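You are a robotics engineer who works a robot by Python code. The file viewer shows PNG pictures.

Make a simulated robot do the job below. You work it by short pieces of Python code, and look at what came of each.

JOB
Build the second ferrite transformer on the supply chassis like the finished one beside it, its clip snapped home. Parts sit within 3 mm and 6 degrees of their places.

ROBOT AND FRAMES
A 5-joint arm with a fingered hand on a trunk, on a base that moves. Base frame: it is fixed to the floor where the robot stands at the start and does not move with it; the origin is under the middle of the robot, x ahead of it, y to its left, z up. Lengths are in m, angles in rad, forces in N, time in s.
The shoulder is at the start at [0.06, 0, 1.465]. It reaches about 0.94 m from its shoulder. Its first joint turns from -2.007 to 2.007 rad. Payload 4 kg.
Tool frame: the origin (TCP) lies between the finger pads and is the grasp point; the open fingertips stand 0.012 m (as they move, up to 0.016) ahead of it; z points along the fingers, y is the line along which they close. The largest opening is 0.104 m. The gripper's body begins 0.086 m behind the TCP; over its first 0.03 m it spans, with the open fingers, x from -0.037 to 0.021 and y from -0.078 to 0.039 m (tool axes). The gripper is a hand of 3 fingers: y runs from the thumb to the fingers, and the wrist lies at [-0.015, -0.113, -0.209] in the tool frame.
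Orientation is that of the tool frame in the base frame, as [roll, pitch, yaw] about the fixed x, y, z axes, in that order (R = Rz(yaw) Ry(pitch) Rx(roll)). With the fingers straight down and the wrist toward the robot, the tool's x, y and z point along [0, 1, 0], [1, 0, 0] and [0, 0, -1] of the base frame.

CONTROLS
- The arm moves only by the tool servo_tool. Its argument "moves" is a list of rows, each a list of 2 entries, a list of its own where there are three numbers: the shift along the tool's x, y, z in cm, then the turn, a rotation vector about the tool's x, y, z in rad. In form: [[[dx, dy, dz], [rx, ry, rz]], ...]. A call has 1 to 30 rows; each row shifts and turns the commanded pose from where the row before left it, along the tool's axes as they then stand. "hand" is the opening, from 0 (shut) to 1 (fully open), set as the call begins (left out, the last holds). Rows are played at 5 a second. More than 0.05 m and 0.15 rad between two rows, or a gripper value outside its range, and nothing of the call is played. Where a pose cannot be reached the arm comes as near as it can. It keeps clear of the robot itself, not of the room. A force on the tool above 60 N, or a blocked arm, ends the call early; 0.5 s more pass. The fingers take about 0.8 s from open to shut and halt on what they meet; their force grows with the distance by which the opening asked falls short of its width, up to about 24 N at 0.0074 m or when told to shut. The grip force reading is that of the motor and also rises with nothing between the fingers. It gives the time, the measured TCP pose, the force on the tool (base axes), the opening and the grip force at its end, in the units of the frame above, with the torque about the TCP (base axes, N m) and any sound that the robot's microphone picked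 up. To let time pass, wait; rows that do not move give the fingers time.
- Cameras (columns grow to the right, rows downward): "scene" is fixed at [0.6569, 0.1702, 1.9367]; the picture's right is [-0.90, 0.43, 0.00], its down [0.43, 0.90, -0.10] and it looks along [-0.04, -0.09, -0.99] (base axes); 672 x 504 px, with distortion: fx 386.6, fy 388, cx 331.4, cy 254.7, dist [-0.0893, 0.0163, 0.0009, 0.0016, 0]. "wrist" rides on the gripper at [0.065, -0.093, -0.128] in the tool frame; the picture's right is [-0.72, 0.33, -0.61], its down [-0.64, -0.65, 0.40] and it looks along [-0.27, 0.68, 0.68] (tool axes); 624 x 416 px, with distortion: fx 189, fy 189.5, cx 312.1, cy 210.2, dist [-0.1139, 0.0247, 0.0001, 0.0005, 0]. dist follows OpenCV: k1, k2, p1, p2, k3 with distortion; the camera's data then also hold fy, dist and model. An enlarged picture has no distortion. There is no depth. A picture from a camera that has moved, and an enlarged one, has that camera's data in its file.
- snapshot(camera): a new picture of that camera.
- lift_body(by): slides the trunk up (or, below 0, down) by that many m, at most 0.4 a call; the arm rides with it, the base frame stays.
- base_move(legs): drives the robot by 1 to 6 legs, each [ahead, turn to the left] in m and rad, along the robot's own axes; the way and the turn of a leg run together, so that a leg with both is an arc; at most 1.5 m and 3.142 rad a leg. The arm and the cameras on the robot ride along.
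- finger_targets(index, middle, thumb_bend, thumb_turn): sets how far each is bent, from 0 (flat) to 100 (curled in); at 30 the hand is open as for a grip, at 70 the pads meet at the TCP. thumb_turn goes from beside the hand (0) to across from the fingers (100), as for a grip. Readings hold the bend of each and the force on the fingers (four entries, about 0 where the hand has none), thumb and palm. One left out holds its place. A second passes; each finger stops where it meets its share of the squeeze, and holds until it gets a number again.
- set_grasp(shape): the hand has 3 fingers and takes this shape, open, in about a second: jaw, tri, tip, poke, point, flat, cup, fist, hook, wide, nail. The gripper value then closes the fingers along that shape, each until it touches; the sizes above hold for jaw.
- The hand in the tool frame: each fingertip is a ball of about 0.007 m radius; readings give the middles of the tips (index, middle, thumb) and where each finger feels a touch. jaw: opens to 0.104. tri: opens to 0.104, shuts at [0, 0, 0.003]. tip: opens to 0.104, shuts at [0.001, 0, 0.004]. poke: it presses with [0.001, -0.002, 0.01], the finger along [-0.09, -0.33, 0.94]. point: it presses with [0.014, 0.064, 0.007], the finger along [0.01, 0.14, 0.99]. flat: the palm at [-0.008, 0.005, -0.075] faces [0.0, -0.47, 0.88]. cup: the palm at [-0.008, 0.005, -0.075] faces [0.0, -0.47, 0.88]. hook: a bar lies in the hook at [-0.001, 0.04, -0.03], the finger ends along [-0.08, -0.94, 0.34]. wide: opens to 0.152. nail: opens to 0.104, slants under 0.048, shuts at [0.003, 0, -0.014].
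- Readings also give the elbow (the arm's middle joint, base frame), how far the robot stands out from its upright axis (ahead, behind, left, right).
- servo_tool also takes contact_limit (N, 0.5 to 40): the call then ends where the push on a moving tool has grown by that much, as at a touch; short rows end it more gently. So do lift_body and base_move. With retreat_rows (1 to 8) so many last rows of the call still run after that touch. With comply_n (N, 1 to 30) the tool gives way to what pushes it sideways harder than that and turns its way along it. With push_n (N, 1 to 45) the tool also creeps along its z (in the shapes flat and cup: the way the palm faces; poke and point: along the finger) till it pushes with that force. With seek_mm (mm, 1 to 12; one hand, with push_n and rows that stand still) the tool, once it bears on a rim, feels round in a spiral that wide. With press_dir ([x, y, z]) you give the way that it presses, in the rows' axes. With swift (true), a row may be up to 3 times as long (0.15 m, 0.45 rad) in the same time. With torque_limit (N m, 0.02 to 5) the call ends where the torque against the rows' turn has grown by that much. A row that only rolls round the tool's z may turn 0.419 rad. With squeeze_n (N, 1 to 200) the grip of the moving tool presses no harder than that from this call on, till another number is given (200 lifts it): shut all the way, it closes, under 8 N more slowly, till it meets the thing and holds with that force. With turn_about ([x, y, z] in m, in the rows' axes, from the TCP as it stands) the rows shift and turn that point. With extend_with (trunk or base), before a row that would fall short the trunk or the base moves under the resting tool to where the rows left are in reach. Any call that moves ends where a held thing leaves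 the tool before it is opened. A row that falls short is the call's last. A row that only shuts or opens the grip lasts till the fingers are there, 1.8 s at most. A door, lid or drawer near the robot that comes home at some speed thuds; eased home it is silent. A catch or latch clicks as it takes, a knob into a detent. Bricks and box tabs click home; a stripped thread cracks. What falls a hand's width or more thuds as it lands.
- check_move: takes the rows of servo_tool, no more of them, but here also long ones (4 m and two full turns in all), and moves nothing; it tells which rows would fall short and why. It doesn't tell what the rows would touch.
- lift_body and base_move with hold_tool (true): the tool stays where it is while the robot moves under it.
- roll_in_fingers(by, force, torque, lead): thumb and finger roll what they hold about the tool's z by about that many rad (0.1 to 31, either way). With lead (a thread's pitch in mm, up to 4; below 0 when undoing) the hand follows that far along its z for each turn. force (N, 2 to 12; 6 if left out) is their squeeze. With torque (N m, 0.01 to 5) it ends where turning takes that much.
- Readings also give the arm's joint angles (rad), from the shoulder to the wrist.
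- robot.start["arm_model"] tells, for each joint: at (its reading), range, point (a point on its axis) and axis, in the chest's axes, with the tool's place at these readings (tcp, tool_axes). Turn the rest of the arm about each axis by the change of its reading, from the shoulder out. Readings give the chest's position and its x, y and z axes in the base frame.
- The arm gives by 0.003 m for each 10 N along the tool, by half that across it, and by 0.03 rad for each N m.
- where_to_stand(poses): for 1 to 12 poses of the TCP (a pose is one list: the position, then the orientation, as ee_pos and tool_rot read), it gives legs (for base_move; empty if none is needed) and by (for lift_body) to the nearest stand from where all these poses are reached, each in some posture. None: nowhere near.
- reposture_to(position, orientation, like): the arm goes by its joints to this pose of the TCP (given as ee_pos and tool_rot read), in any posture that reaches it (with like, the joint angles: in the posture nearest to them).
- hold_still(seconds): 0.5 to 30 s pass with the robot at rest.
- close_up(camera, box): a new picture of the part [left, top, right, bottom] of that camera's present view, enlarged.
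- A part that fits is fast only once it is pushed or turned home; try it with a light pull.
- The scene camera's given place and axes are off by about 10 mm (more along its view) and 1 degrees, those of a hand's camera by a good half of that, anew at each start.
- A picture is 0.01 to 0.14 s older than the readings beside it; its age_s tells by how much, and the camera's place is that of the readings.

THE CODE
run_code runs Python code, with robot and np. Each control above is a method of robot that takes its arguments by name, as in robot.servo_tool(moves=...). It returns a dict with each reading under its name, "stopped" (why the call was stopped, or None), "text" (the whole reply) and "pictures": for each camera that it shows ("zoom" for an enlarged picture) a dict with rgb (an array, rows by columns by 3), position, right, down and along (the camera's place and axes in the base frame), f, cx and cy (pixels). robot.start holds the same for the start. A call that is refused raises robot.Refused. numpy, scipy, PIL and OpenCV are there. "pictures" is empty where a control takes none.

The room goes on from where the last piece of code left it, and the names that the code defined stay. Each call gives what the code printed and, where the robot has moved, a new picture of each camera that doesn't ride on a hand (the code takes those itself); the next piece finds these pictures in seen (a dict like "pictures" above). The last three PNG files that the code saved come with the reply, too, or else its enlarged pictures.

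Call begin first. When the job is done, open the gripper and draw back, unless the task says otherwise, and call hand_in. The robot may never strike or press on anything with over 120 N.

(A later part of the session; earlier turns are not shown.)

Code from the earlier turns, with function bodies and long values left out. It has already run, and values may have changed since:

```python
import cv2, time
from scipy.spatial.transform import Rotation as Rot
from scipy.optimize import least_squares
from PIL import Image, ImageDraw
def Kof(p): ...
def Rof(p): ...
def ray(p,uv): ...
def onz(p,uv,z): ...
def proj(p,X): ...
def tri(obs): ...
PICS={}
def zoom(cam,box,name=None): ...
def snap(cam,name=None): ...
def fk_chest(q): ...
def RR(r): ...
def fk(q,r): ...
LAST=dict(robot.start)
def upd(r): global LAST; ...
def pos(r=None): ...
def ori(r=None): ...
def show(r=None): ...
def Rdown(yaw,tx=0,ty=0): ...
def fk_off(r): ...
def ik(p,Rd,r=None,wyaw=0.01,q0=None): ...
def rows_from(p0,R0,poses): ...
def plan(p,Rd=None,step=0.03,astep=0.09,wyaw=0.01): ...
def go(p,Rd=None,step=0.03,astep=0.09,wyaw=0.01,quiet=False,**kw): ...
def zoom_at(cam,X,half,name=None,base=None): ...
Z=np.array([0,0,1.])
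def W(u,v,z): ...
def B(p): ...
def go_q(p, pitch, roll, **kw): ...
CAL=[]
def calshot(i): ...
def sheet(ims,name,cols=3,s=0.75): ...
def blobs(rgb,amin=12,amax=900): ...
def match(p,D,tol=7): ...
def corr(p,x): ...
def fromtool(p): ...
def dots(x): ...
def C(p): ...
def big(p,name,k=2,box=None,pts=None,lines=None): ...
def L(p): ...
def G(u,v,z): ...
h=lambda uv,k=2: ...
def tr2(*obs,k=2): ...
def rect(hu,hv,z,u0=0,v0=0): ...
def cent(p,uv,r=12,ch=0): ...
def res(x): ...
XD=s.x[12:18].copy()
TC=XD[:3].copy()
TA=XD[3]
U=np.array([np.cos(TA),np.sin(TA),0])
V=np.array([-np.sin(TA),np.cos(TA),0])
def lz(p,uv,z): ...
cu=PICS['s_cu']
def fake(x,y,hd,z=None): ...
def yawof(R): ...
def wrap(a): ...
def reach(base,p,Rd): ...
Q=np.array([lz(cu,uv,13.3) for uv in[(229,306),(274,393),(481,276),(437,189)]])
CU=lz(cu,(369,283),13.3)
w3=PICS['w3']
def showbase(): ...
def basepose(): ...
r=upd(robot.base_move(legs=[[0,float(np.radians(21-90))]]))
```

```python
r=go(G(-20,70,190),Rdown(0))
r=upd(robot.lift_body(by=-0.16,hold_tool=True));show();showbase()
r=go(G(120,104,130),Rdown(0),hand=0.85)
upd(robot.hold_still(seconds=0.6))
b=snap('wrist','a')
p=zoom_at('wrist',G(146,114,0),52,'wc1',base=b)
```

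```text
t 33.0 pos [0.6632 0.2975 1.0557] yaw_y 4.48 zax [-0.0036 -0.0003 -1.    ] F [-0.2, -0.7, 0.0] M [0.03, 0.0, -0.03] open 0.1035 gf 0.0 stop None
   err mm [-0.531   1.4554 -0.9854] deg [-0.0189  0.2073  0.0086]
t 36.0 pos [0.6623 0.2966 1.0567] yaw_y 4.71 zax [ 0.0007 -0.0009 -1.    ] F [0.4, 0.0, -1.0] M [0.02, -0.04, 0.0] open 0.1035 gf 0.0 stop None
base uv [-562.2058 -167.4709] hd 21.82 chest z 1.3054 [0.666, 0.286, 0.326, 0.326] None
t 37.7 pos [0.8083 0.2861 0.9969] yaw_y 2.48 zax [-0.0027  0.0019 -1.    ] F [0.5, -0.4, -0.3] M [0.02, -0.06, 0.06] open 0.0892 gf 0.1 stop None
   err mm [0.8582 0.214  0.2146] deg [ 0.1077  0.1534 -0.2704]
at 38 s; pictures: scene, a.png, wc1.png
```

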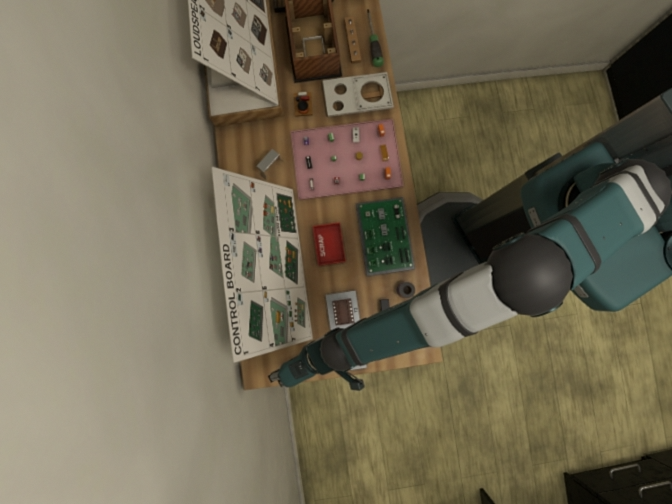

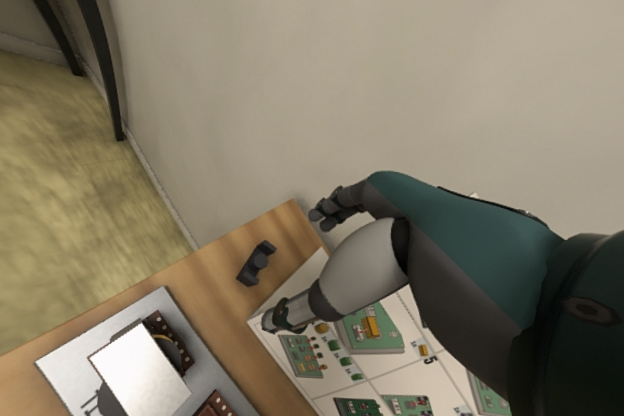

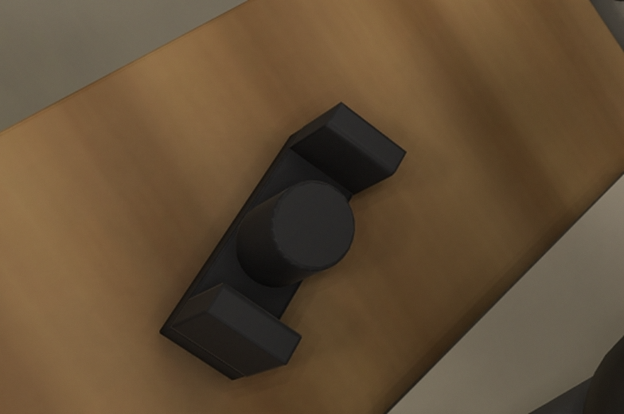

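```python
from scipy.ndimage import map_coordinates, gaussian_filter
# object frame: x across the width, y along the length, z up, origin bottom middle (mm)
def core_solids(d,up=True):
    Lc,Wc,H,t,yk,r=d
    S=[('b',[0,0,yk/2],[Wc/2,Lc/2,yk/2])]+[('b',[0,s_*(Lc-t)/2,(H+yk)/2],[Wc/2,t/2,(H-yk)/2]) for s_ in(-1,1)]+[('c',[0,0,(H+yk)/2],[r,(H-yk)/2])]
    if not up: S=[(k,[c[0],c[1],H-c[2]],hh) for k,c,hh in S]
    return S
def samples(S,cam,n=9):
    P=[];Tn=[]
    for k,c,hh in S:
        c=np.array(c,float)
        if k=='b':
            for ax in range(3):
                o=[i for i in range(3) if i!=ax]
                for a in(-1,1):
                    for b in(-1,1):
                        for s_ in np.linspace(-.85,.85,n):
                            e=np.zeros(3);e[ax]=s_;e[o[0]]=a;e[o[1]]=b;P.append(c+e*hh);Tn.append(np.eye(3)[ax])
        else:
            r,z=hh
            for a in np.linspace(0,2*np.pi,4*n,endpoint=False):
                for b in(-1,1): P.append(c+[r*np.cos(a),r*np.sin(a),b*z]);Tn.append([-np.sin(a),np.cos(a),0])
            if k=='c':
                d=cam[:2]-c[:2];a0=np.arctan2(d[1],d[0]);da=np.arccos(min(1,r/np.linalg.norm(d)))
                for a in(a0-da,a0+da):
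                    for s_ in np.linspace(-.85,.85,n): P.append(c+[r*np.cos(a),r*np.sin(a),s_*z]);Tn.append([0,0,1])
    return np.array(P),np.array(Tn,float)
def inside(S,X,m=0.15):
    o=np.zeros(X.shape[:-1],bool)
    for k,c,hh in S:
        d=X-np.array(c)
        if k=='b': o|=(np.abs(d)<np.array(hh)-m).all(-1)
        elif k=='c': o|=(np.hypot(d[...,0],d[...,1])<hh[0]-m)&(np.abs(d[...,2])<hh[1]-m)
    return o
def visible(S,P,cam):
    d=cam-P;d/=np.linalg.norm(d,axis=1)[:,None]
    ts=np.r_[np.arange(0.5,5,0.25),np.arange(5,80,0.8)]
    return ~inside(S,P[:,None]+d[:,None]*ts[None,:,None]).any(1)
def Tobj(x):
    # x: u,v,z (mm, header frame), yaw deg, tilt about x, tilt about y deg
    R=np.array([U,V,Z]).T@Rot.from_euler('z',x[3],degrees=True).as_matrix()@Rot.from_rotvec(np.radians([x[4],x[5],0])).as_matrix()
    return G(*x[:3]),R
def fitmodel(pics,mk,x0,free,searches=(14,8,4,3),pose=None,thr=2.0,mask=None,n=9,verbose=True,extra=None):
    x=np.array(x0,float);free=np.array(free);pose=pose or (lambda x,p:Tobj(x))
    cams=[C(p) for p in pics];ims=[gaussian_filter(255*(p['rgb']/255.)**0.7,(0.8,0.8,0)) for p in pics]
    def pts(x,c,p):
        t,R=pose(x,p);S=mk(x);cam=R.T@(c['position']-t)*1000;P,Tn=samples(S,cam,n);return S,cam,P,Tn,t,R
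    for k in searches:
        obs=[]
        for p,c,im in zip(pics,cams,ims):
            S,cam,P,Tn,t,R=pts(x,c,p);vis=visible(S+(extra or []),P,cam)
            uv=proj(c,t+P@R.T/1000);uv2=proj(c,t+(P+Tn*0.1)@R.T/1000);tg=uv2-uv;tg/=np.linalg.norm(tg,axis=1)[:,None]+1e-12;nm=np.c_[-tg[:,1],tg[:,0]]
            Hh,Ww=im.shape[:2];vis&=(uv[:,0]>k+2)&(uv[:,0]<Ww-k-3)&(uv[:,1]>k+2)&(uv[:,1]<Hh-k-3)
            if mask is not None: vis&=mask(p,uv,P)
            ss=np.arange(-k-1,k+1.01,0.5);pr=0
            for o in(-2,-1,0,1,2):
                q=uv[:,None]+nm[:,None]*ss[None,:,None]+tg[:,None]*o
                pr=pr+np.stack([map_coordinates(im[...,ch],[q[...,1],q[...,0]],order=1,mode='nearest') for ch in range(3)],-1)/5
            g=np.linalg.norm(pr[:,2:]-pr[:,:-2],axis=2);s2=ss[1:-1]
            j=(g*np.exp(-0.5*(s2/k)**2)).argmax(1);ok=(j>0)&(j<len(s2)-1);j=np.clip(j,1,len(s2)-2);ii=np.arange(len(j))
            a,b,c_=g[ii,j-1],g[ii,j],g[ii,j+1];off=s2[j]+0.5*np.clip(0.5*(a-c_)/(a-2*b+c_-1e-9),-1,1)
            vis&=ok&(b>thr);obs.append((vis,uv+nm*off[:,None],nm,np.clip(b/12,0.2,1)))
        def f(y):
            xx=x.copy();xx[free]=y;o=[]
            for p,c,(vis,tgt,nm,w) in zip(pics,cams,obs):
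                S,cam,P,Tn,t,R=pts(xx,c,p);o.append((((proj(c,t+P@R.T/1000)-tgt)*nm).sum(1)*w)[vis])
            return np.concatenate(o)
        s=least_squares(f,x[free],loss='cauchy',f_scale=max(0.5,k/5),diff_step=None,max_nfev=15);x[free]=s.x
    if verbose: print('fit',x.round(2),'n',len(s.fun),'med',np.median(np.abs(s.fun)).round(2),'sd',np.sqrt(np.diag(np.linalg.pinv(s.jac.T@s.jac))).round(2))
    return x
def overlay(p,mk,x,name=None,pose=None,k=2,extra=None,box=None):
    pose=pose or (lambda x,p:Tobj(x));t,R=pose(x,p);S=mk(x);c=C(p);cam=R.T@(c['position']-t)*1000;P,_=samples(S,cam,14);P=P[visible(S+(extra or []),P,cam)]
    im=big(p,None,k,box);x0,y0=(box or (0,0))[:2]
    for uv in proj(c,t+P@R.T/1000): cv2.circle(im,tuple(np.round(((uv-[x0,y0]+0.5)*k-0.5)*16).astype(int).tolist()),20,(0,255,255),-1,cv2.LINE_AA,4)
    if name: Image.fromarray(im).save(name)
    return im
mkU=lambda x:core_solids(x[6:12],True)
x=fitmodel([PICS['wc1'],cu],mkU,[146.3,114,-16.7,-69.1,0,0,60,21.5,30,7,9,10.5],[0,1,2,3],searches=(12,6))
x=fitmodel([PICS['wc1'],cu],mkU,x,[0,1,2,3,6,7,8,9,10,11],searches=(6,4,3));XCU=x
overlay(PICS['wc1'],mkU,x,'a.png');overlay(cu,mkU,x,'b.png');
```

```text
fit [146.39 114.34 -17.83 -69.15   0.     0.    60.    21.5   30.     7.     9.    10.5 ] n 581 med 0.92 sd [0.05 0.03 0.13 0.07]
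fit [146.61 114.23 -18.32 -69.15   0.     0.    59.75  22.05  30.41   7.17   8.09  10.72] n 580 med 0.41 sd [0.04 0.03 0.34 0.06 0.13 0.07 0.35 0.09 0.37 0.04]
at 38 s; pictures: a.png, b.png
```

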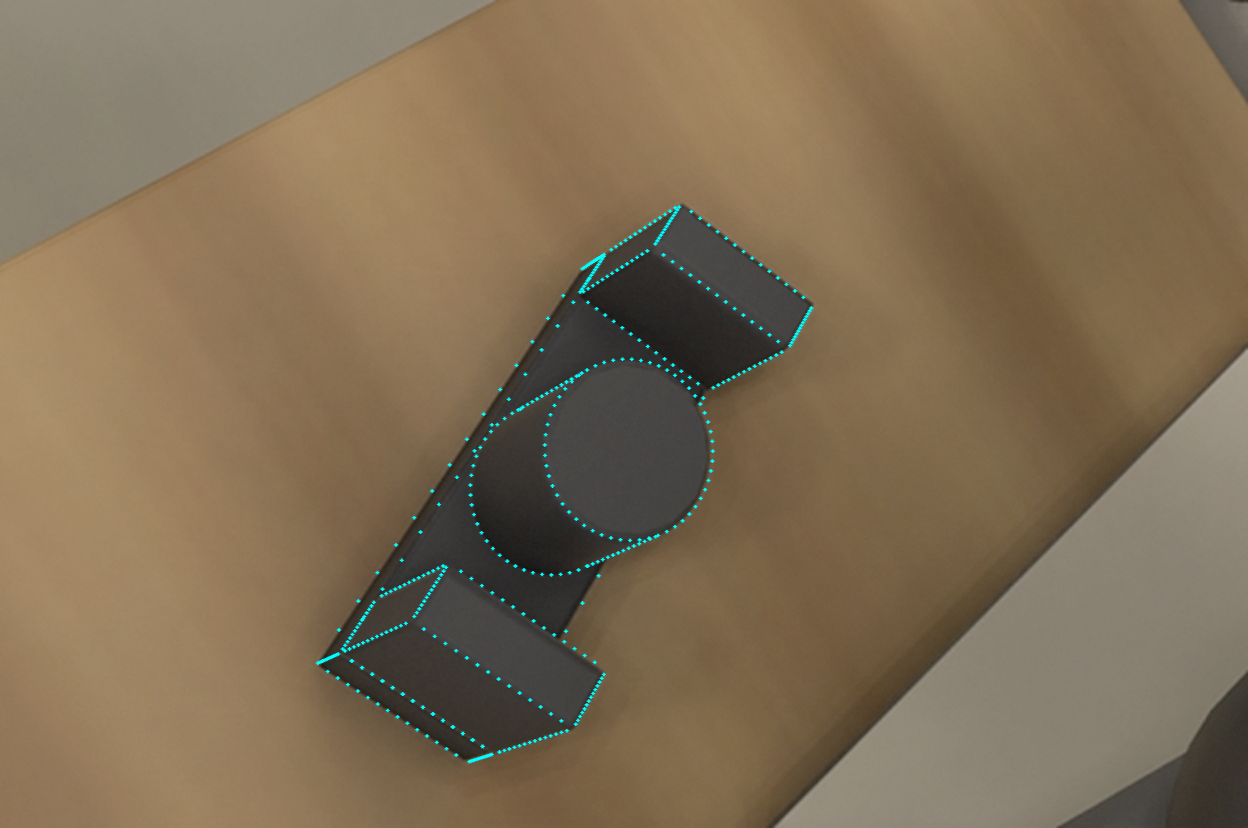

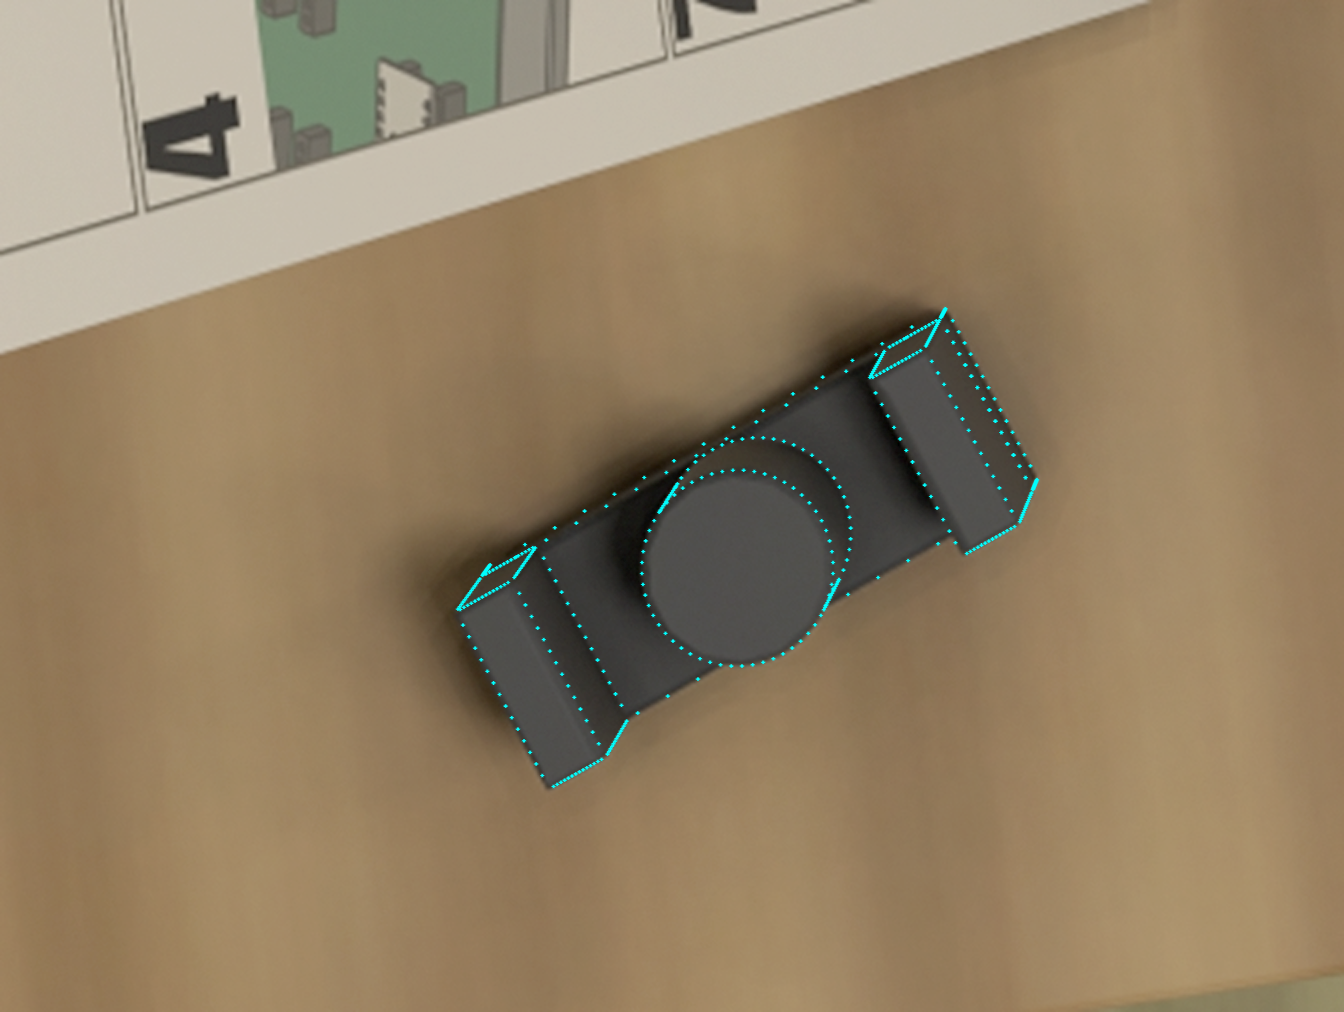

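```python
allp=[c['full'] for c in CAL]+[PICS['wc1']]
Rn=Rot.from_matrix([Rof(p)@p['tR'] for p in allp]).mean().as_matrix();tn=np.array([0.065,-0.0925,-0.1275])
def tool_of(p):
    Uu,_,Vt=np.linalg.svd(Rof(p).T@Rn);R=Uu@Vt
    return np.array(p['position'])-R@tn,R
def cpose():
    return tool_of(snap('wrist'))
def nudge(p,Rd=None,step=0.02,**kw):
    # relative move, measured from the camera's pose
    p0,R0=cpose();Rd=R0 if Rd is None else Rd
    q,pp,R1=ik(p,Rd)
    if np.linalg.norm(pp-p)>0.002: raise Exception('unreachable')
    rv=Rot.from_matrix(R0.T@R1).as_rotvec()
    n=int(max(1,np.ceil(np.linalg.norm(p-p0)/step),np.ceil(np.linalg.norm(rv)/0.08)))
    poses=[]
    for i in range(1,n+1):
        pi=p0+(p-p0)*i/n;Ri=R0@Rot.from_rotvec(rv*i/n).as_matrix()
        if i<n: _,_,Ri=ik(pi,Ri,wyaw=1)
        poses.append((pi,Ri))
    rows=rows_from(p0,R0,poses)
    if len(rows)<29: rows+=[[[0,0,0],[0,0,0]]]*2
    r=upd(robot.servo_tool(moves=rows,**kw))
    p1,Ra=cpose()
    print('  at',L(p1).round(2),'err',(B(p1-p)*1000).round(2),'rot err',np.degrees(B(Rot.from_matrix(Ra@R1.T).as_rotvec())).round(2),'yaw %.2f'%np.degrees(wrap(yawof(Ra)-TA)),'F',B(r['force']).round(1),'stop',r['stopped'])
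    for l in r['text'].split('\n'):
        if any(k in l.lower() for k in('sound','click','thud','short','heard')): print('  >>',l)
    return r
Rg=Rdown(TA+np.radians(20.85))
pg=G(146.6,114.2,5.5)+Rg[:,0]*0.0023
nudge(pg+[0,0,0.035],Rg,hand=0.78);nudge(pg+[0,0,0.030],Rg)
print(LAST['fingertips'],LAST['opening'],LAST['joint angles'])
b=snap('wrist','a')
p=zoom_at('wrist',G(146,114,15),75,'wc2',base=b)
```

```text
at [146.21 115.76  41.57] err [ 0.42 -0.58  1.07] rot err [ 0.01 -0.19  0.04] yaw 20.69 F [ 0.2 -0.6 -0.6] stop None
  at [146.73 117.01  35.74] err [0.95 0.66 0.24] rot err [-0.01  0.3  -0.11] yaw 20.54 F [ 0.   0.6 -0.6] stop None
[[0.0066, 0.0466, 0.0041], [-0.0106, 0.0469, 0.0042], [0.0002, -0.0477, 0.003]] 0.0801 [0.021, 1.288, 0.0, 1.169, 0.0, 0.044, 0.0]
at 40 s; pictures: scene, a.png, wc2.png
```

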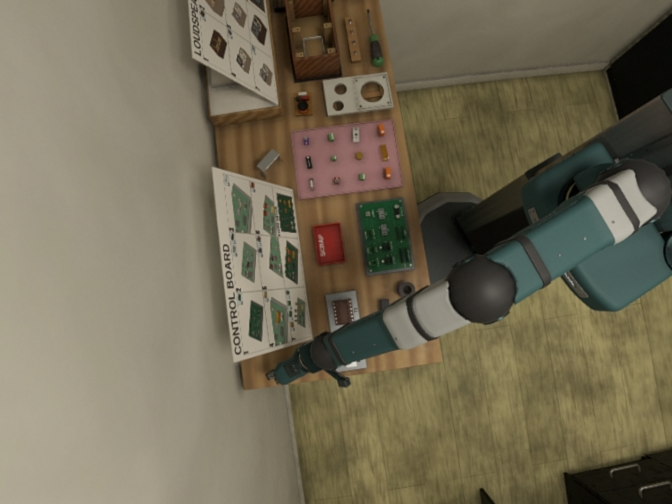

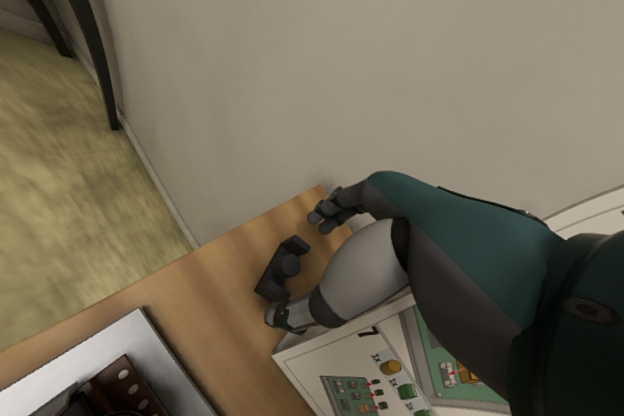

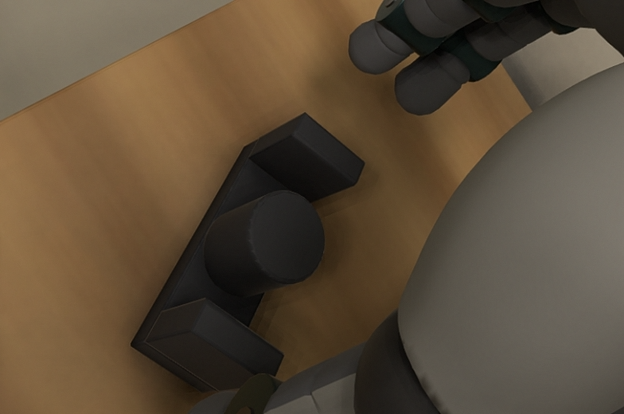

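```python
p=PICS['wc2'];tp,tR=tool_of(p)
tips=np.array(LAST['fingertips']);Xt=tp+tips@tR.T
c=C(p);ang=np.linspace(0,2*np.pi,40);ls=[]
for X in Xt:
    d=X-c['position'];d/=np.linalg.norm(d);e1=np.cross(d,Z);e1/=np.linalg.norm(e1);e2=np.cross(d,e1)
    ls.append(X+0.007*(np.outer(np.cos(ang),e1)+np.outer(np.sin(ang),e2)))
big(p,'a.png',k=4,box=(300,0,560,170),pts=Xt,lines=ls)
XCU=fitmodel([PICS['wc1'],p,cu],mkU,XCU,[0,1,2,3,6,7,8,9,10,11],searches=(6,4,3))
nudge(pg,Rg,step=0.01,contact_limit=5);nudge(pg,Rg)
p=zoom_at('wrist',G(146,114,5),85,'wc3')
```

```text
fit [146.75 114.36 -18.83 -69.05   0.     0.    59.87  22.14  30.54   7.17   8.13  10.68] n 872 med 0.63 sd [0.04 0.03 0.31 0.07 0.12 0.07 0.31 0.08 0.33 0.04]
  at [144.88 115.37   4.99] err [-0.91 -0.98 -0.51] rot err [-0.1  -0.07  0.08] yaw 20.74 F [1.2 0.8 0.9] stop None
  at [146.38 116.84   6.42] err [0.6  0.49 0.92] rot err [-0.07 -0.2   0.08] yaw 20.73 F [-0.5 -0.1 -0.4] stop None
at 43 s; pictures: scene, a.png, wc3.png
```

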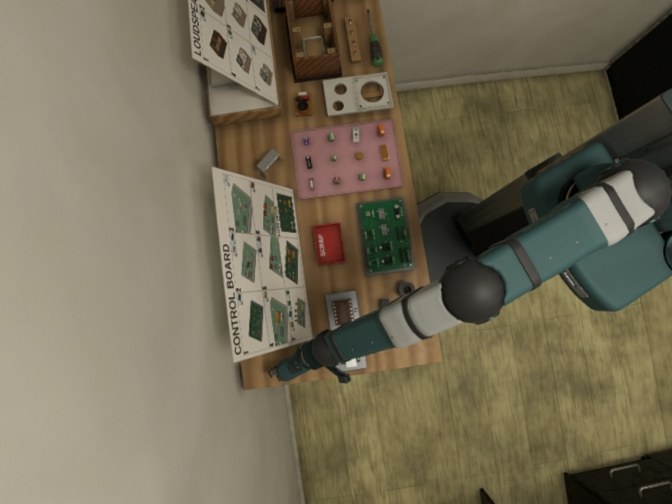

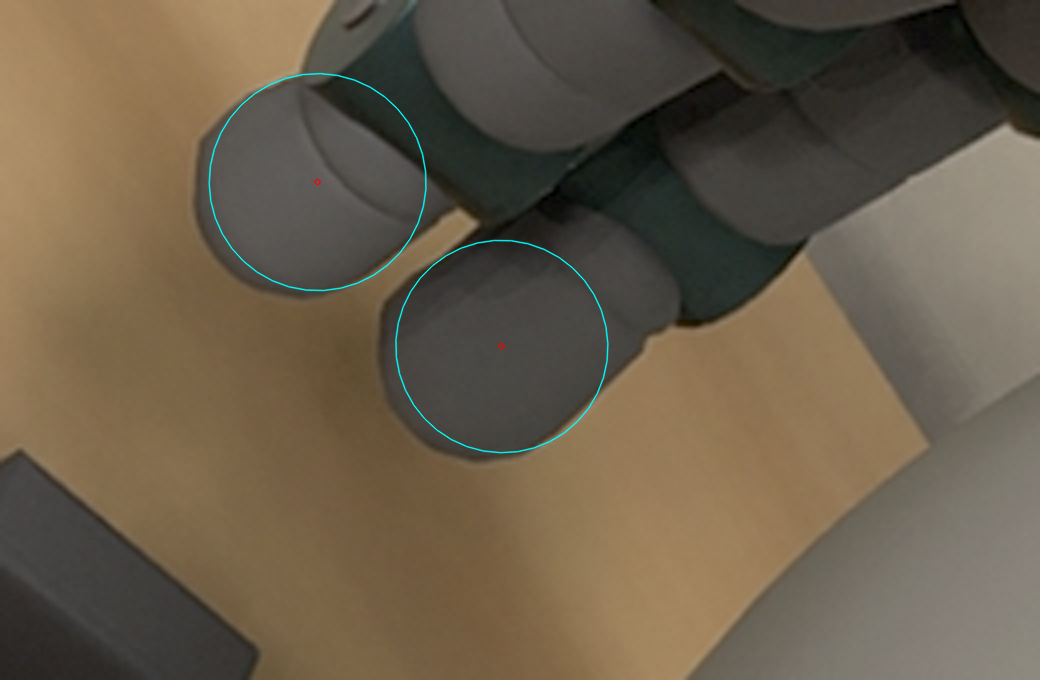

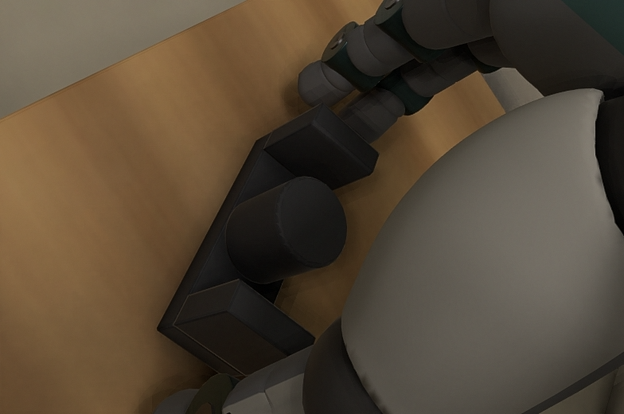

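```python
ZR=[[0,0,0],[0,0,0]]
def grip(hand,n=3,**kw):
    r=upd(robot.servo_tool(moves=[ZR]*n,hand=hand,**kw))
    print('open',r['opening'],'gf',r['grasp_force'],'ff',r['finger forces'],'tips',r['fingertips'],'F',B(r['force']).round(1),r['stopped']);return r
grip(0.63,n=3)
r=grip(0.0,n=6,squeeze_n=14)
print(r['text'])
p0,R0=cpose()
nudge(p0+[0,0,0.025],step=0.008)
print(LAST['opening'],LAST['finger forces'],LAST['fingertips'])
p=zoom_at('wrist',G(146,114,25),85,'wc4')
x=XCU.copy();x[2]+=25;x[6:]=[59.8,22,30.8,7.3,8.3,10.75]
x=fitmodel([p],mkU,x,[0,1,2,3,4,5],searches=(12,8,4,3));overlay(p,mkU,x,'a.png');
```

```text
open 0.0651 gf 0.0 ff [0.0, 0.0, 0.0, 0.0, 0.1, 0.0] tips [[0.0064, 0.0403, 0.0038], [-0.0106, 0.0404, 0.0043], [0.0, -0.0401, 0.0022]] F [ 0.2  0.3 -0.3] None
open 0.0543 gf 14.4 ff [8.6, 5.0, 0.0, 0.1, 13.5, 0.0] tips [[0.0065, 0.0346, 0.0039], [-0.0111, 0.0362, 0.0033], [-0.0002, -0.0345, 0.0031]] F [-0.1 -1.1  1. ] None
time: 45.7
ee_pos: [0.834, 0.2893, 0.8729]
tool_rot: [3.141, 0.002, 1.625]
force: [-0.4, -1.0, 1.0]
mean force: [0.07, -0.07, 0.04]
moment: [0.03, -0.03, 0.01]
opening: 0.0543
grasp_force: 14.4
shape: jaw
bend: [48.0, 48.0, 50.0, 100.0]
finger forces: [8.6, 5.0, 0.0, 0.1, 13.5, 0.0]
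fingertips: [[0.0065, 0.0346, 0.0039], [-0.0111, 0.0362, 0.0033], [-0.0002, -0.0345, 0.0031]]
touch: [[0.0057, 0.0304, 0.0039], [-0.0114, 0.031, 0.0039], [-0.0003, -0.0289, 0.0028]]
joint angles: [0.021, 1.361, 0.0, 1.119, 0.0, 0.012, -0.003]
elbow: [0.474, 0.254, 1.3398]
joints allow a turn about the tool's z of: [0.0, 0.0]
trunk travel left (down, up): [-0.818, 0.172]
robot x, y, heading: [0.0751, 0.2318, 0.077]
stands out: [0.829, 0.286, 0.326, 0.326]
chest position: [0.0751, 0.2346, 1.3055]
chest axes: [[0.9974, 0.0718, -0.0001], [-0.0718, 0.9974, -0.0001], [0.0001, 0.0001, 1.0]]
  at [144.95 116.91  28.97] err [-1.47 -0.06 -2.31] rot err [ 0.02  0.1  -0.15] yaw 20.70 F [ 0.2  0.5 -1.7] stop None
0.0543 [8.4, 5.1, 0.1, 0.1, 13.4, 0.1] [[0.0065, 0.0346, 0.0039], [-0.0111, 0.0362, 0.0033], [-0.0002, -0.0345, 0.0031]]
fit [145.72 115.44   3.91 -69.2    0.73  -0.7   59.8   22.    30.8    7.3    8.3   10.75] n 257 med 0.37 sd [0.24 0.09 0.3  0.12 0.2  0.25]
at 47 s; pictures: scene, wc4.png, a.png
```

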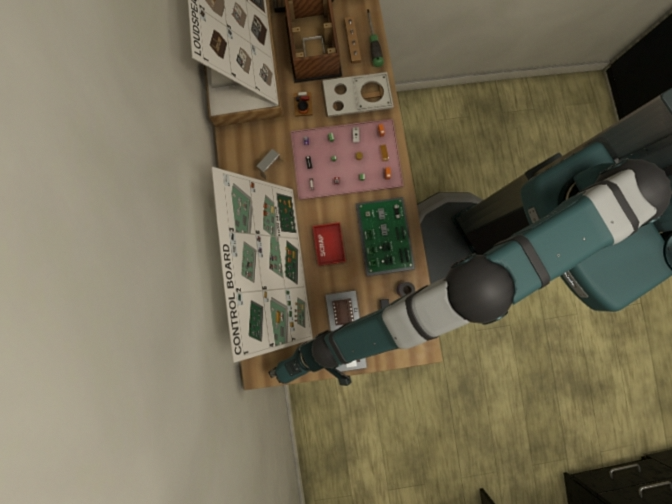

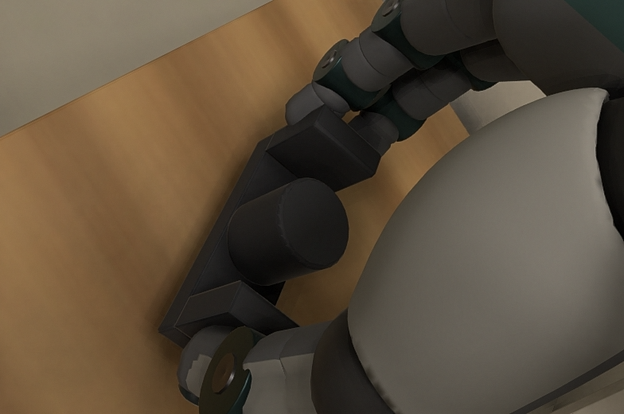

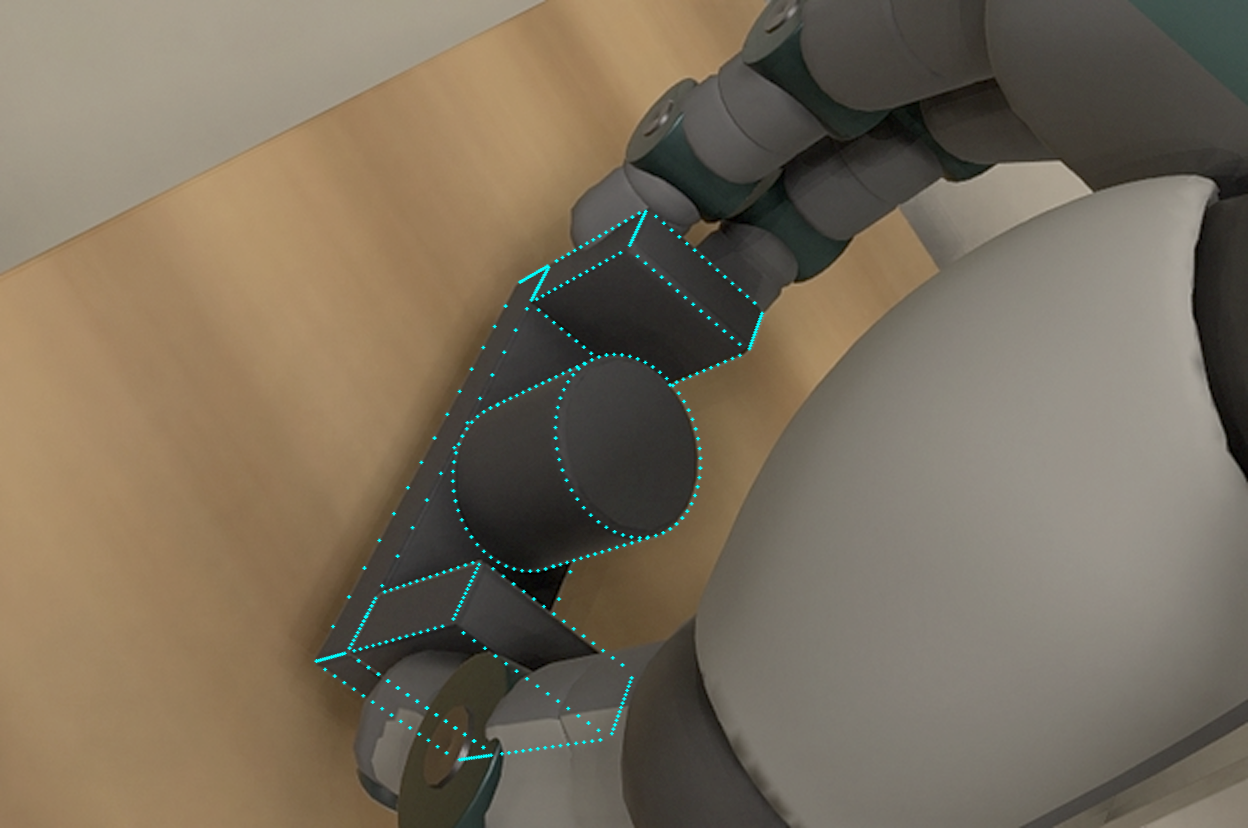

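```python
def inhand(x,p):
    t,R=Tobj(x);tp,tR=tool_of(p);return tR.T@(t-tp),tR.T@R
HAND=inhand(x,p);print(HAND[0]*1000,HAND[1])
def swing(q1,**kw):
    q=np.array(LAST['joint angles'],float);p0,R0=fk(q,LAST);n=int(np.ceil(abs(q1-q[0])/0.05));poses=[]
    for a in np.linspace(q[0],q1,n+1)[1:]:
        q[0]=a;poses.append(fk(q,LAST))
    rows=rows_from(p0,R0,poses)
    for i in range(0,len(rows),30):
        r=upd(robot.servo_tool(moves=rows[i:i+30],**kw))
        if r['stopped']: break
    show();print(LAST['joint angles'])
go(G(140,116,130),Rdown(0),step=0.02)
go(G(-10,58,185),Rdown(0),step=0.025)
r=upd(robot.base_move(legs=[[0,float(wrap(TA+np.pi/2-basepose()[2]))]]));showbase()
swing(np.radians(90));print(L(pos()),LAST['finger forces'])
```

```text
[-1.6215  0.1494 25.0599] [[-0.9999  0.0018  0.0109]
 [ 0.0016  0.9999 -0.0108]
 [-0.0109 -0.0108 -0.9999]]
t 48.6 pos [0.8313 0.2903 0.9973] yaw_y 3.11 zax [ 0.0006  0.     -1.    ] F [-0.4, -0.7, -2.5] M [0.0, 0.01, -0.05] open 0.0542 gf 14.2 stop None
   err mm [ 1.1571 -0.9397  0.6146] deg [ 0.0012 -0.0341  0.0089]
t 50.5 pos [0.6697 0.2845 1.0498] yaw_y 3.11 zax [ 0.0026  0.0001 -1.    ] F [-0.4, 0.5, -1.2] M [0.0, 0.03, -0.03] open 0.0542 gf 14.2 stop None
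   err mm [ 0.0892  2.9271 -1.8854] deg [ 0.0079 -0.1485  0.115 ]
base uv [-562.0153 -167.4101] hd 90.37 chest z 1.3055 [0.665, 0.286, 0.326, 0.326] None
t 61.5 pos [0.61   0.1459 1.0526] yaw_y -17.18 zax [ 0.0051 -0.0058 -1.    ] F [0.5, -0.8, -0.5] M [0.02, -0.02, 0.02] open 0.0536 gf 13.9 stop None
[1.571, 0.62, 0.0, 2.051, 0.0, -0.18, -0.005]
[-25.5558 -89.3724 185.9146] [7.9, 5.1, 0.1, 0.1, 13.0, 0.0]
at 61 s; pictures: scene
```

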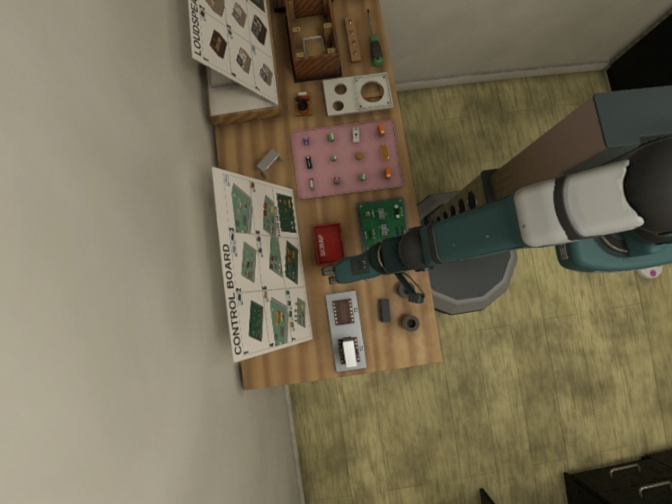

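```python
r=upd(robot.base_move(legs=[[0.735,0]]));showbase()
r=upd(robot.base_move(legs=[[0,float(wrap(TA-basepose()[2]))]]));showbase();print(L(pos()),LAST['finger forces'])
p=snap('wrist','a')
```

```text
base uv [-563.0741  562.3918] hd 89.92 chest z 1.305 [0.286, 0.286, 0.326, 0.605] None
base uv [-563.5119  562.777 ] hd -0.26 chest z 1.3052 [0.286, 0.286, 0.326, 0.605] None
[-491.1049   26.2005  185.8146] [7.7, 4.8, 0.0, 0.1, 12.4, 0.0]
at 70 s; pictures: scene, a.png
```

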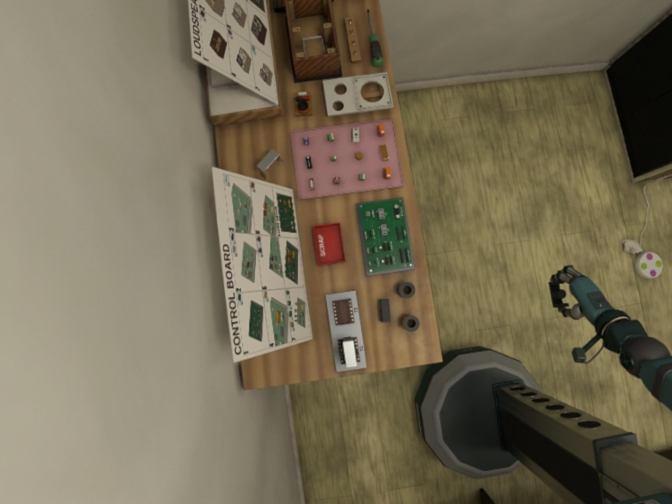

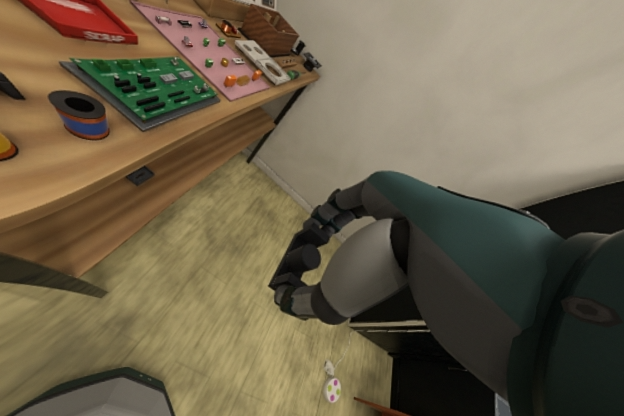

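```python
def xfrom(t,R):
    Rl=np.array([U,V,Z])@R;yaw=np.arctan2(Rl[1,0]-Rl[0,1],Rl[0,0]+Rl[1,1])
    rv=Rot.from_matrix(Rot.from_euler('z',-yaw).as_matrix()@Rl).as_rotvec()
    return np.r_[L(t),np.degrees([yaw+rv[2],rv[0],rv[1]])]
def held_x(H,p):
    tp,tR=tool_of(p);return xfrom(tp+tR@H[0],tR@H[1])
CD=[59.8,22,30.8,7.3,8.3,10.75]
upd(robot.hold_still(seconds=0.5))
b=snap('wrist');x=np.r_[held_x(HAND,b),CD];print(x[:6])
p=zoom_at('wrist',G(*x[:3])+[0,0,0.015],70,'wc5',base=b);ps=zoom_at('scene',G(*x[:3])+[0,0,0.015],40,'sc5')
x=fitmodel([p],mkU,x,[0,1,2,3,4,5],searches=(12,8,4,3));overlay(p,mkU,x,'a.png');overlay(ps,mkU,x,'b.png')
H2=inhand(x,p);print(H2[0]*1000,H2[1])
def tool_for(H,xo):
    t,R=Tobj(np.array(xo,float));Rt=R@H[1].T;return t-Rt@H[0],Rt
pt,Rt=tool_for(H2,[0,0,1,180,0,0]);print(L(pt),np.degrees(wrap(yawof(Rt)-TA)))
bp=basepose()
for d in(0.47,0.48,0.49,0.5):
    bb=bp+[d*np.cos(bp[2]),d*np.sin(bp[2]),0,0];print(d,reach(bb,pt,Rt))
```

```text
[-492.4305   25.6618  160.2326 -179.8436    0.9547   -0.824 ]
fit [-492.66   25.15  160.71 -179.53    0.81   -0.92   59.8    22.     30.8     7.3     8.3    10.75] n 250 med 0.42 sd [0.12 0.16 0.25 0.09 0.17 0.21]
[-1.8579  0.6613 24.5852] [[-0.9999  0.0072  0.0125]
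 [ 0.0071  0.9999 -0.0083]
 [-0.0125 -0.0082 -0.9999]]
[ 1.5538  0.4459 25.6111] -90.40465227942836
0.47 (np.float64(-88.99018057392865), np.float64(4.399468668873635e-07), array([ 1.5331,  1.0768,  0.    ,  1.7885,  0.    , -0.3614,  0.0209]))
0.48 (np.float64(-90.01134658086231), np.float64(1.2245496706577722e-07), array([ 1.5509,  1.0762,  0.    ,  1.7906,  0.    , -0.3629,  0.0209]))
0.49 (np.float64(-91.03375094108233), np.float64(1.960056072669488e-07), array([ 1.5687,  1.0758,  0.    ,  1.792 ,  0.    , -0.3639,  0.0209]))
0.5 (np.float64(-92.05674498236887), np.float64(5.149319591753416e-07), array([ 1.5866,  1.0755,  0.    ,  1.7928,  0.    , -0.3644,  0.0209]))
at 70 s; pictures: scene, sc5.png, a.png, b.png
```

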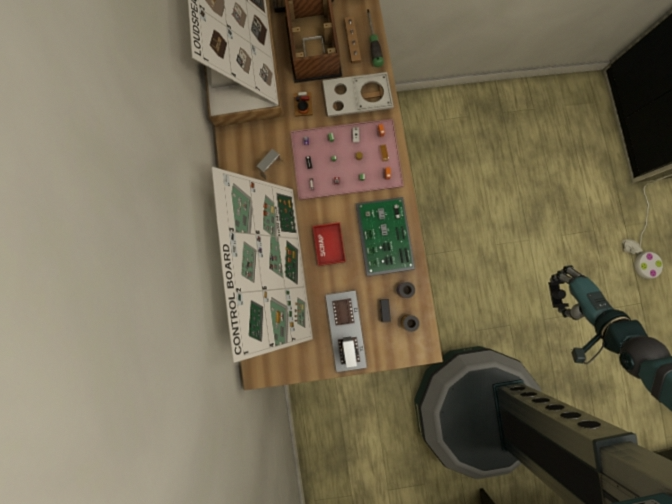

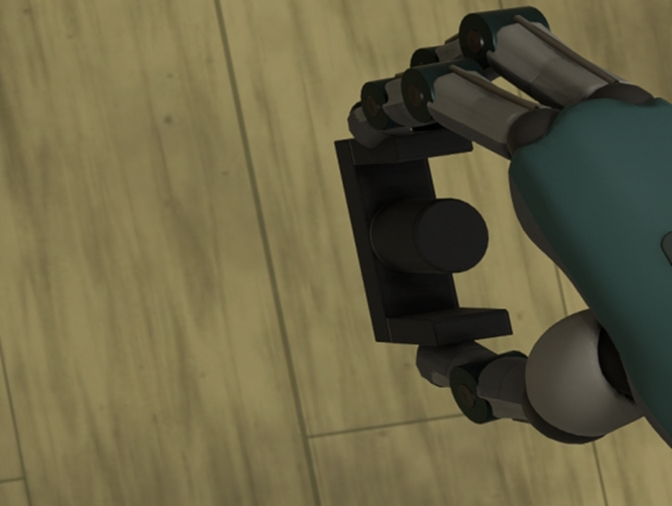

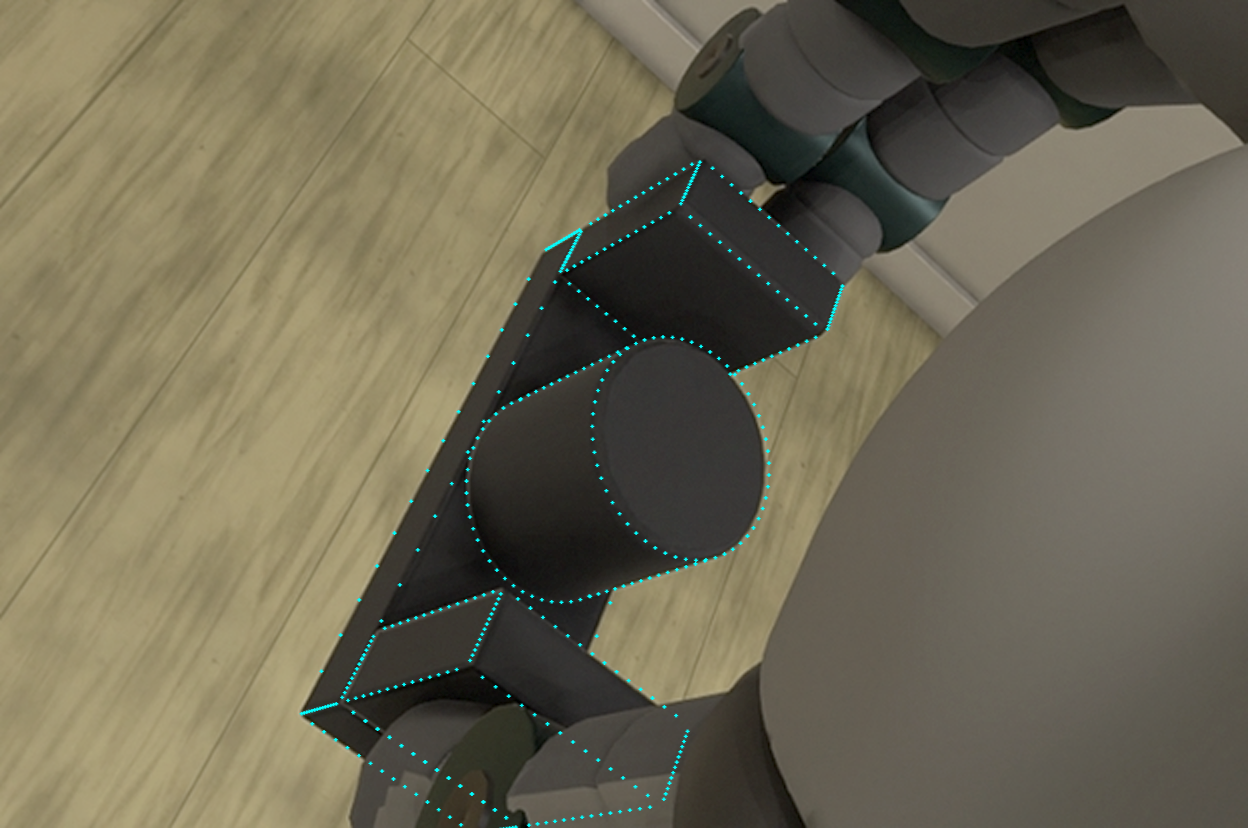

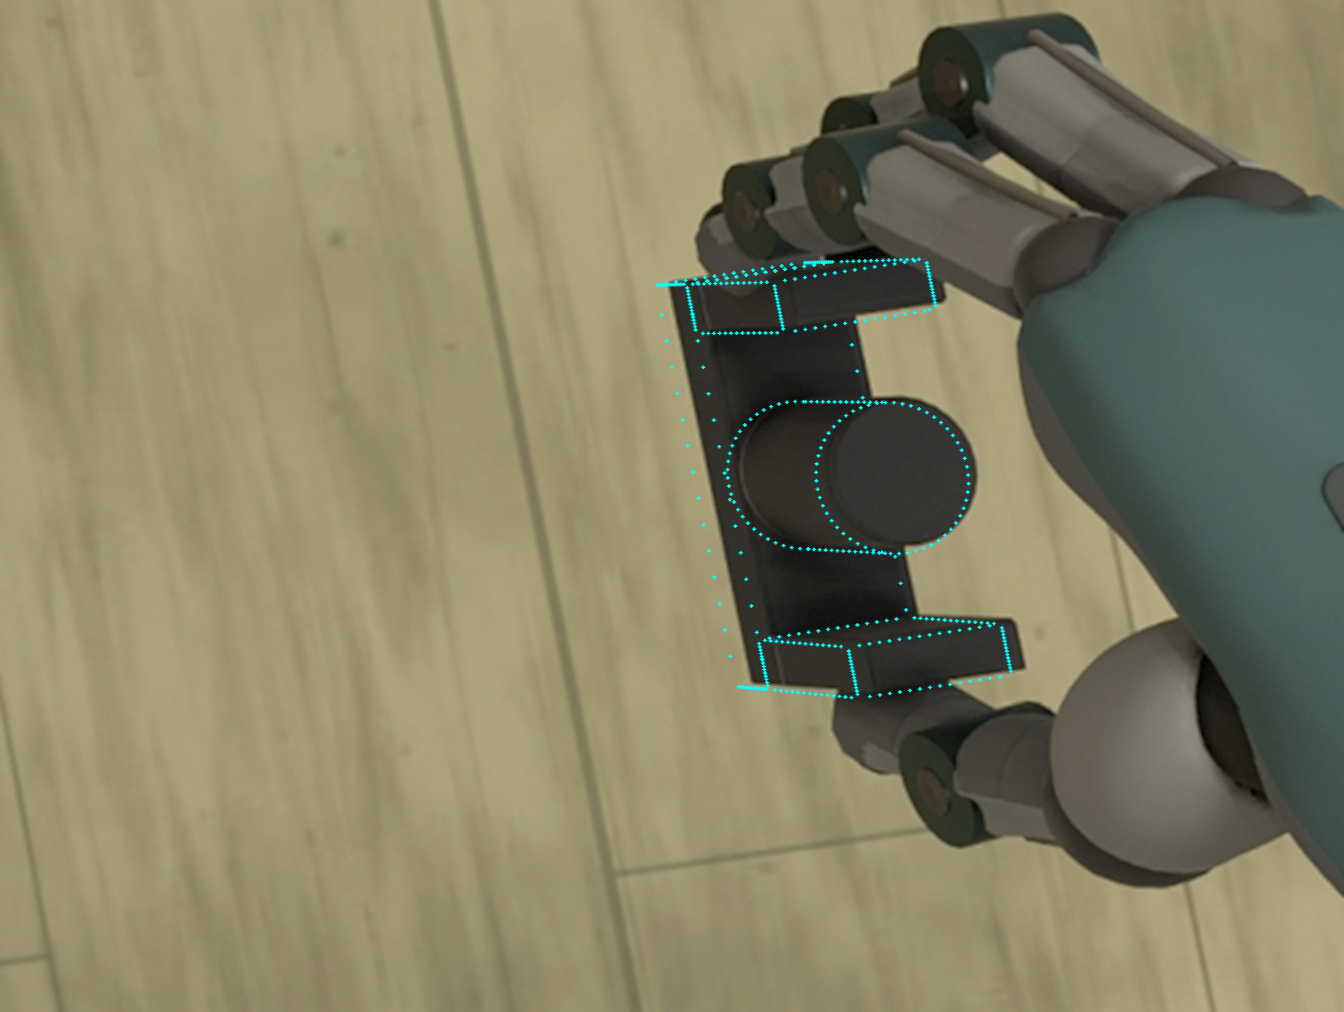

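```python
r=upd(robot.base_move(legs=[[0.486,0]]));showbase();print(L(pos()),LAST['finger forces'])
print(reach(basepose(),pt,Rt))
nudge(pt+[0,0,0.075],Rt)
b=snap('wrist','a')
p=zoom_at('wrist',TC,60,'wt1',base=b)
m=match(C(p),dots(XD));print(len(m))
for i in m: print(i,(lz(p,m[i],0)-L(dots(XD)[i])).round(2))
```

```text
base uv [-74.9399 559.6193] hd -0.44 chest z 1.305 [0.286, 0.286, 0.326, 0.604] None
[ -6.0702  20.9697 187.2146] [8.0, 5.3, 0.1, 0.0, 13.1, 0.1]
(np.float64(-90.8905168703304), np.float64(1.5187713824289766e-07), array([ 1.5619,  1.0732,  0.    ,  1.7991,  0.    , -0.3685,  0.0209]))
  at [ -0.23  -0.17 100.58] err [-1.79 -0.61 -0.03] rot err [0.13 0.21 0.09] yaw -90.77 F [-0.1 -0.  -1.3] stop None
9
3 [1.6 0.9 0. ]
4 [1.61 0.87 0.  ]
5 [1.62 0.85 0.  ]
6 [1.39 0.9  0.  ]
7 [1.38 0.89 0.  ]
8 [1.39 0.87 0.  ]
9 [1.4  0.83 0.  ]
10 [1.36 0.83 0.  ]
11 [1.37 0.79 0.  ]
at 75 s; pictures: scene, a.png, wt1.png
```

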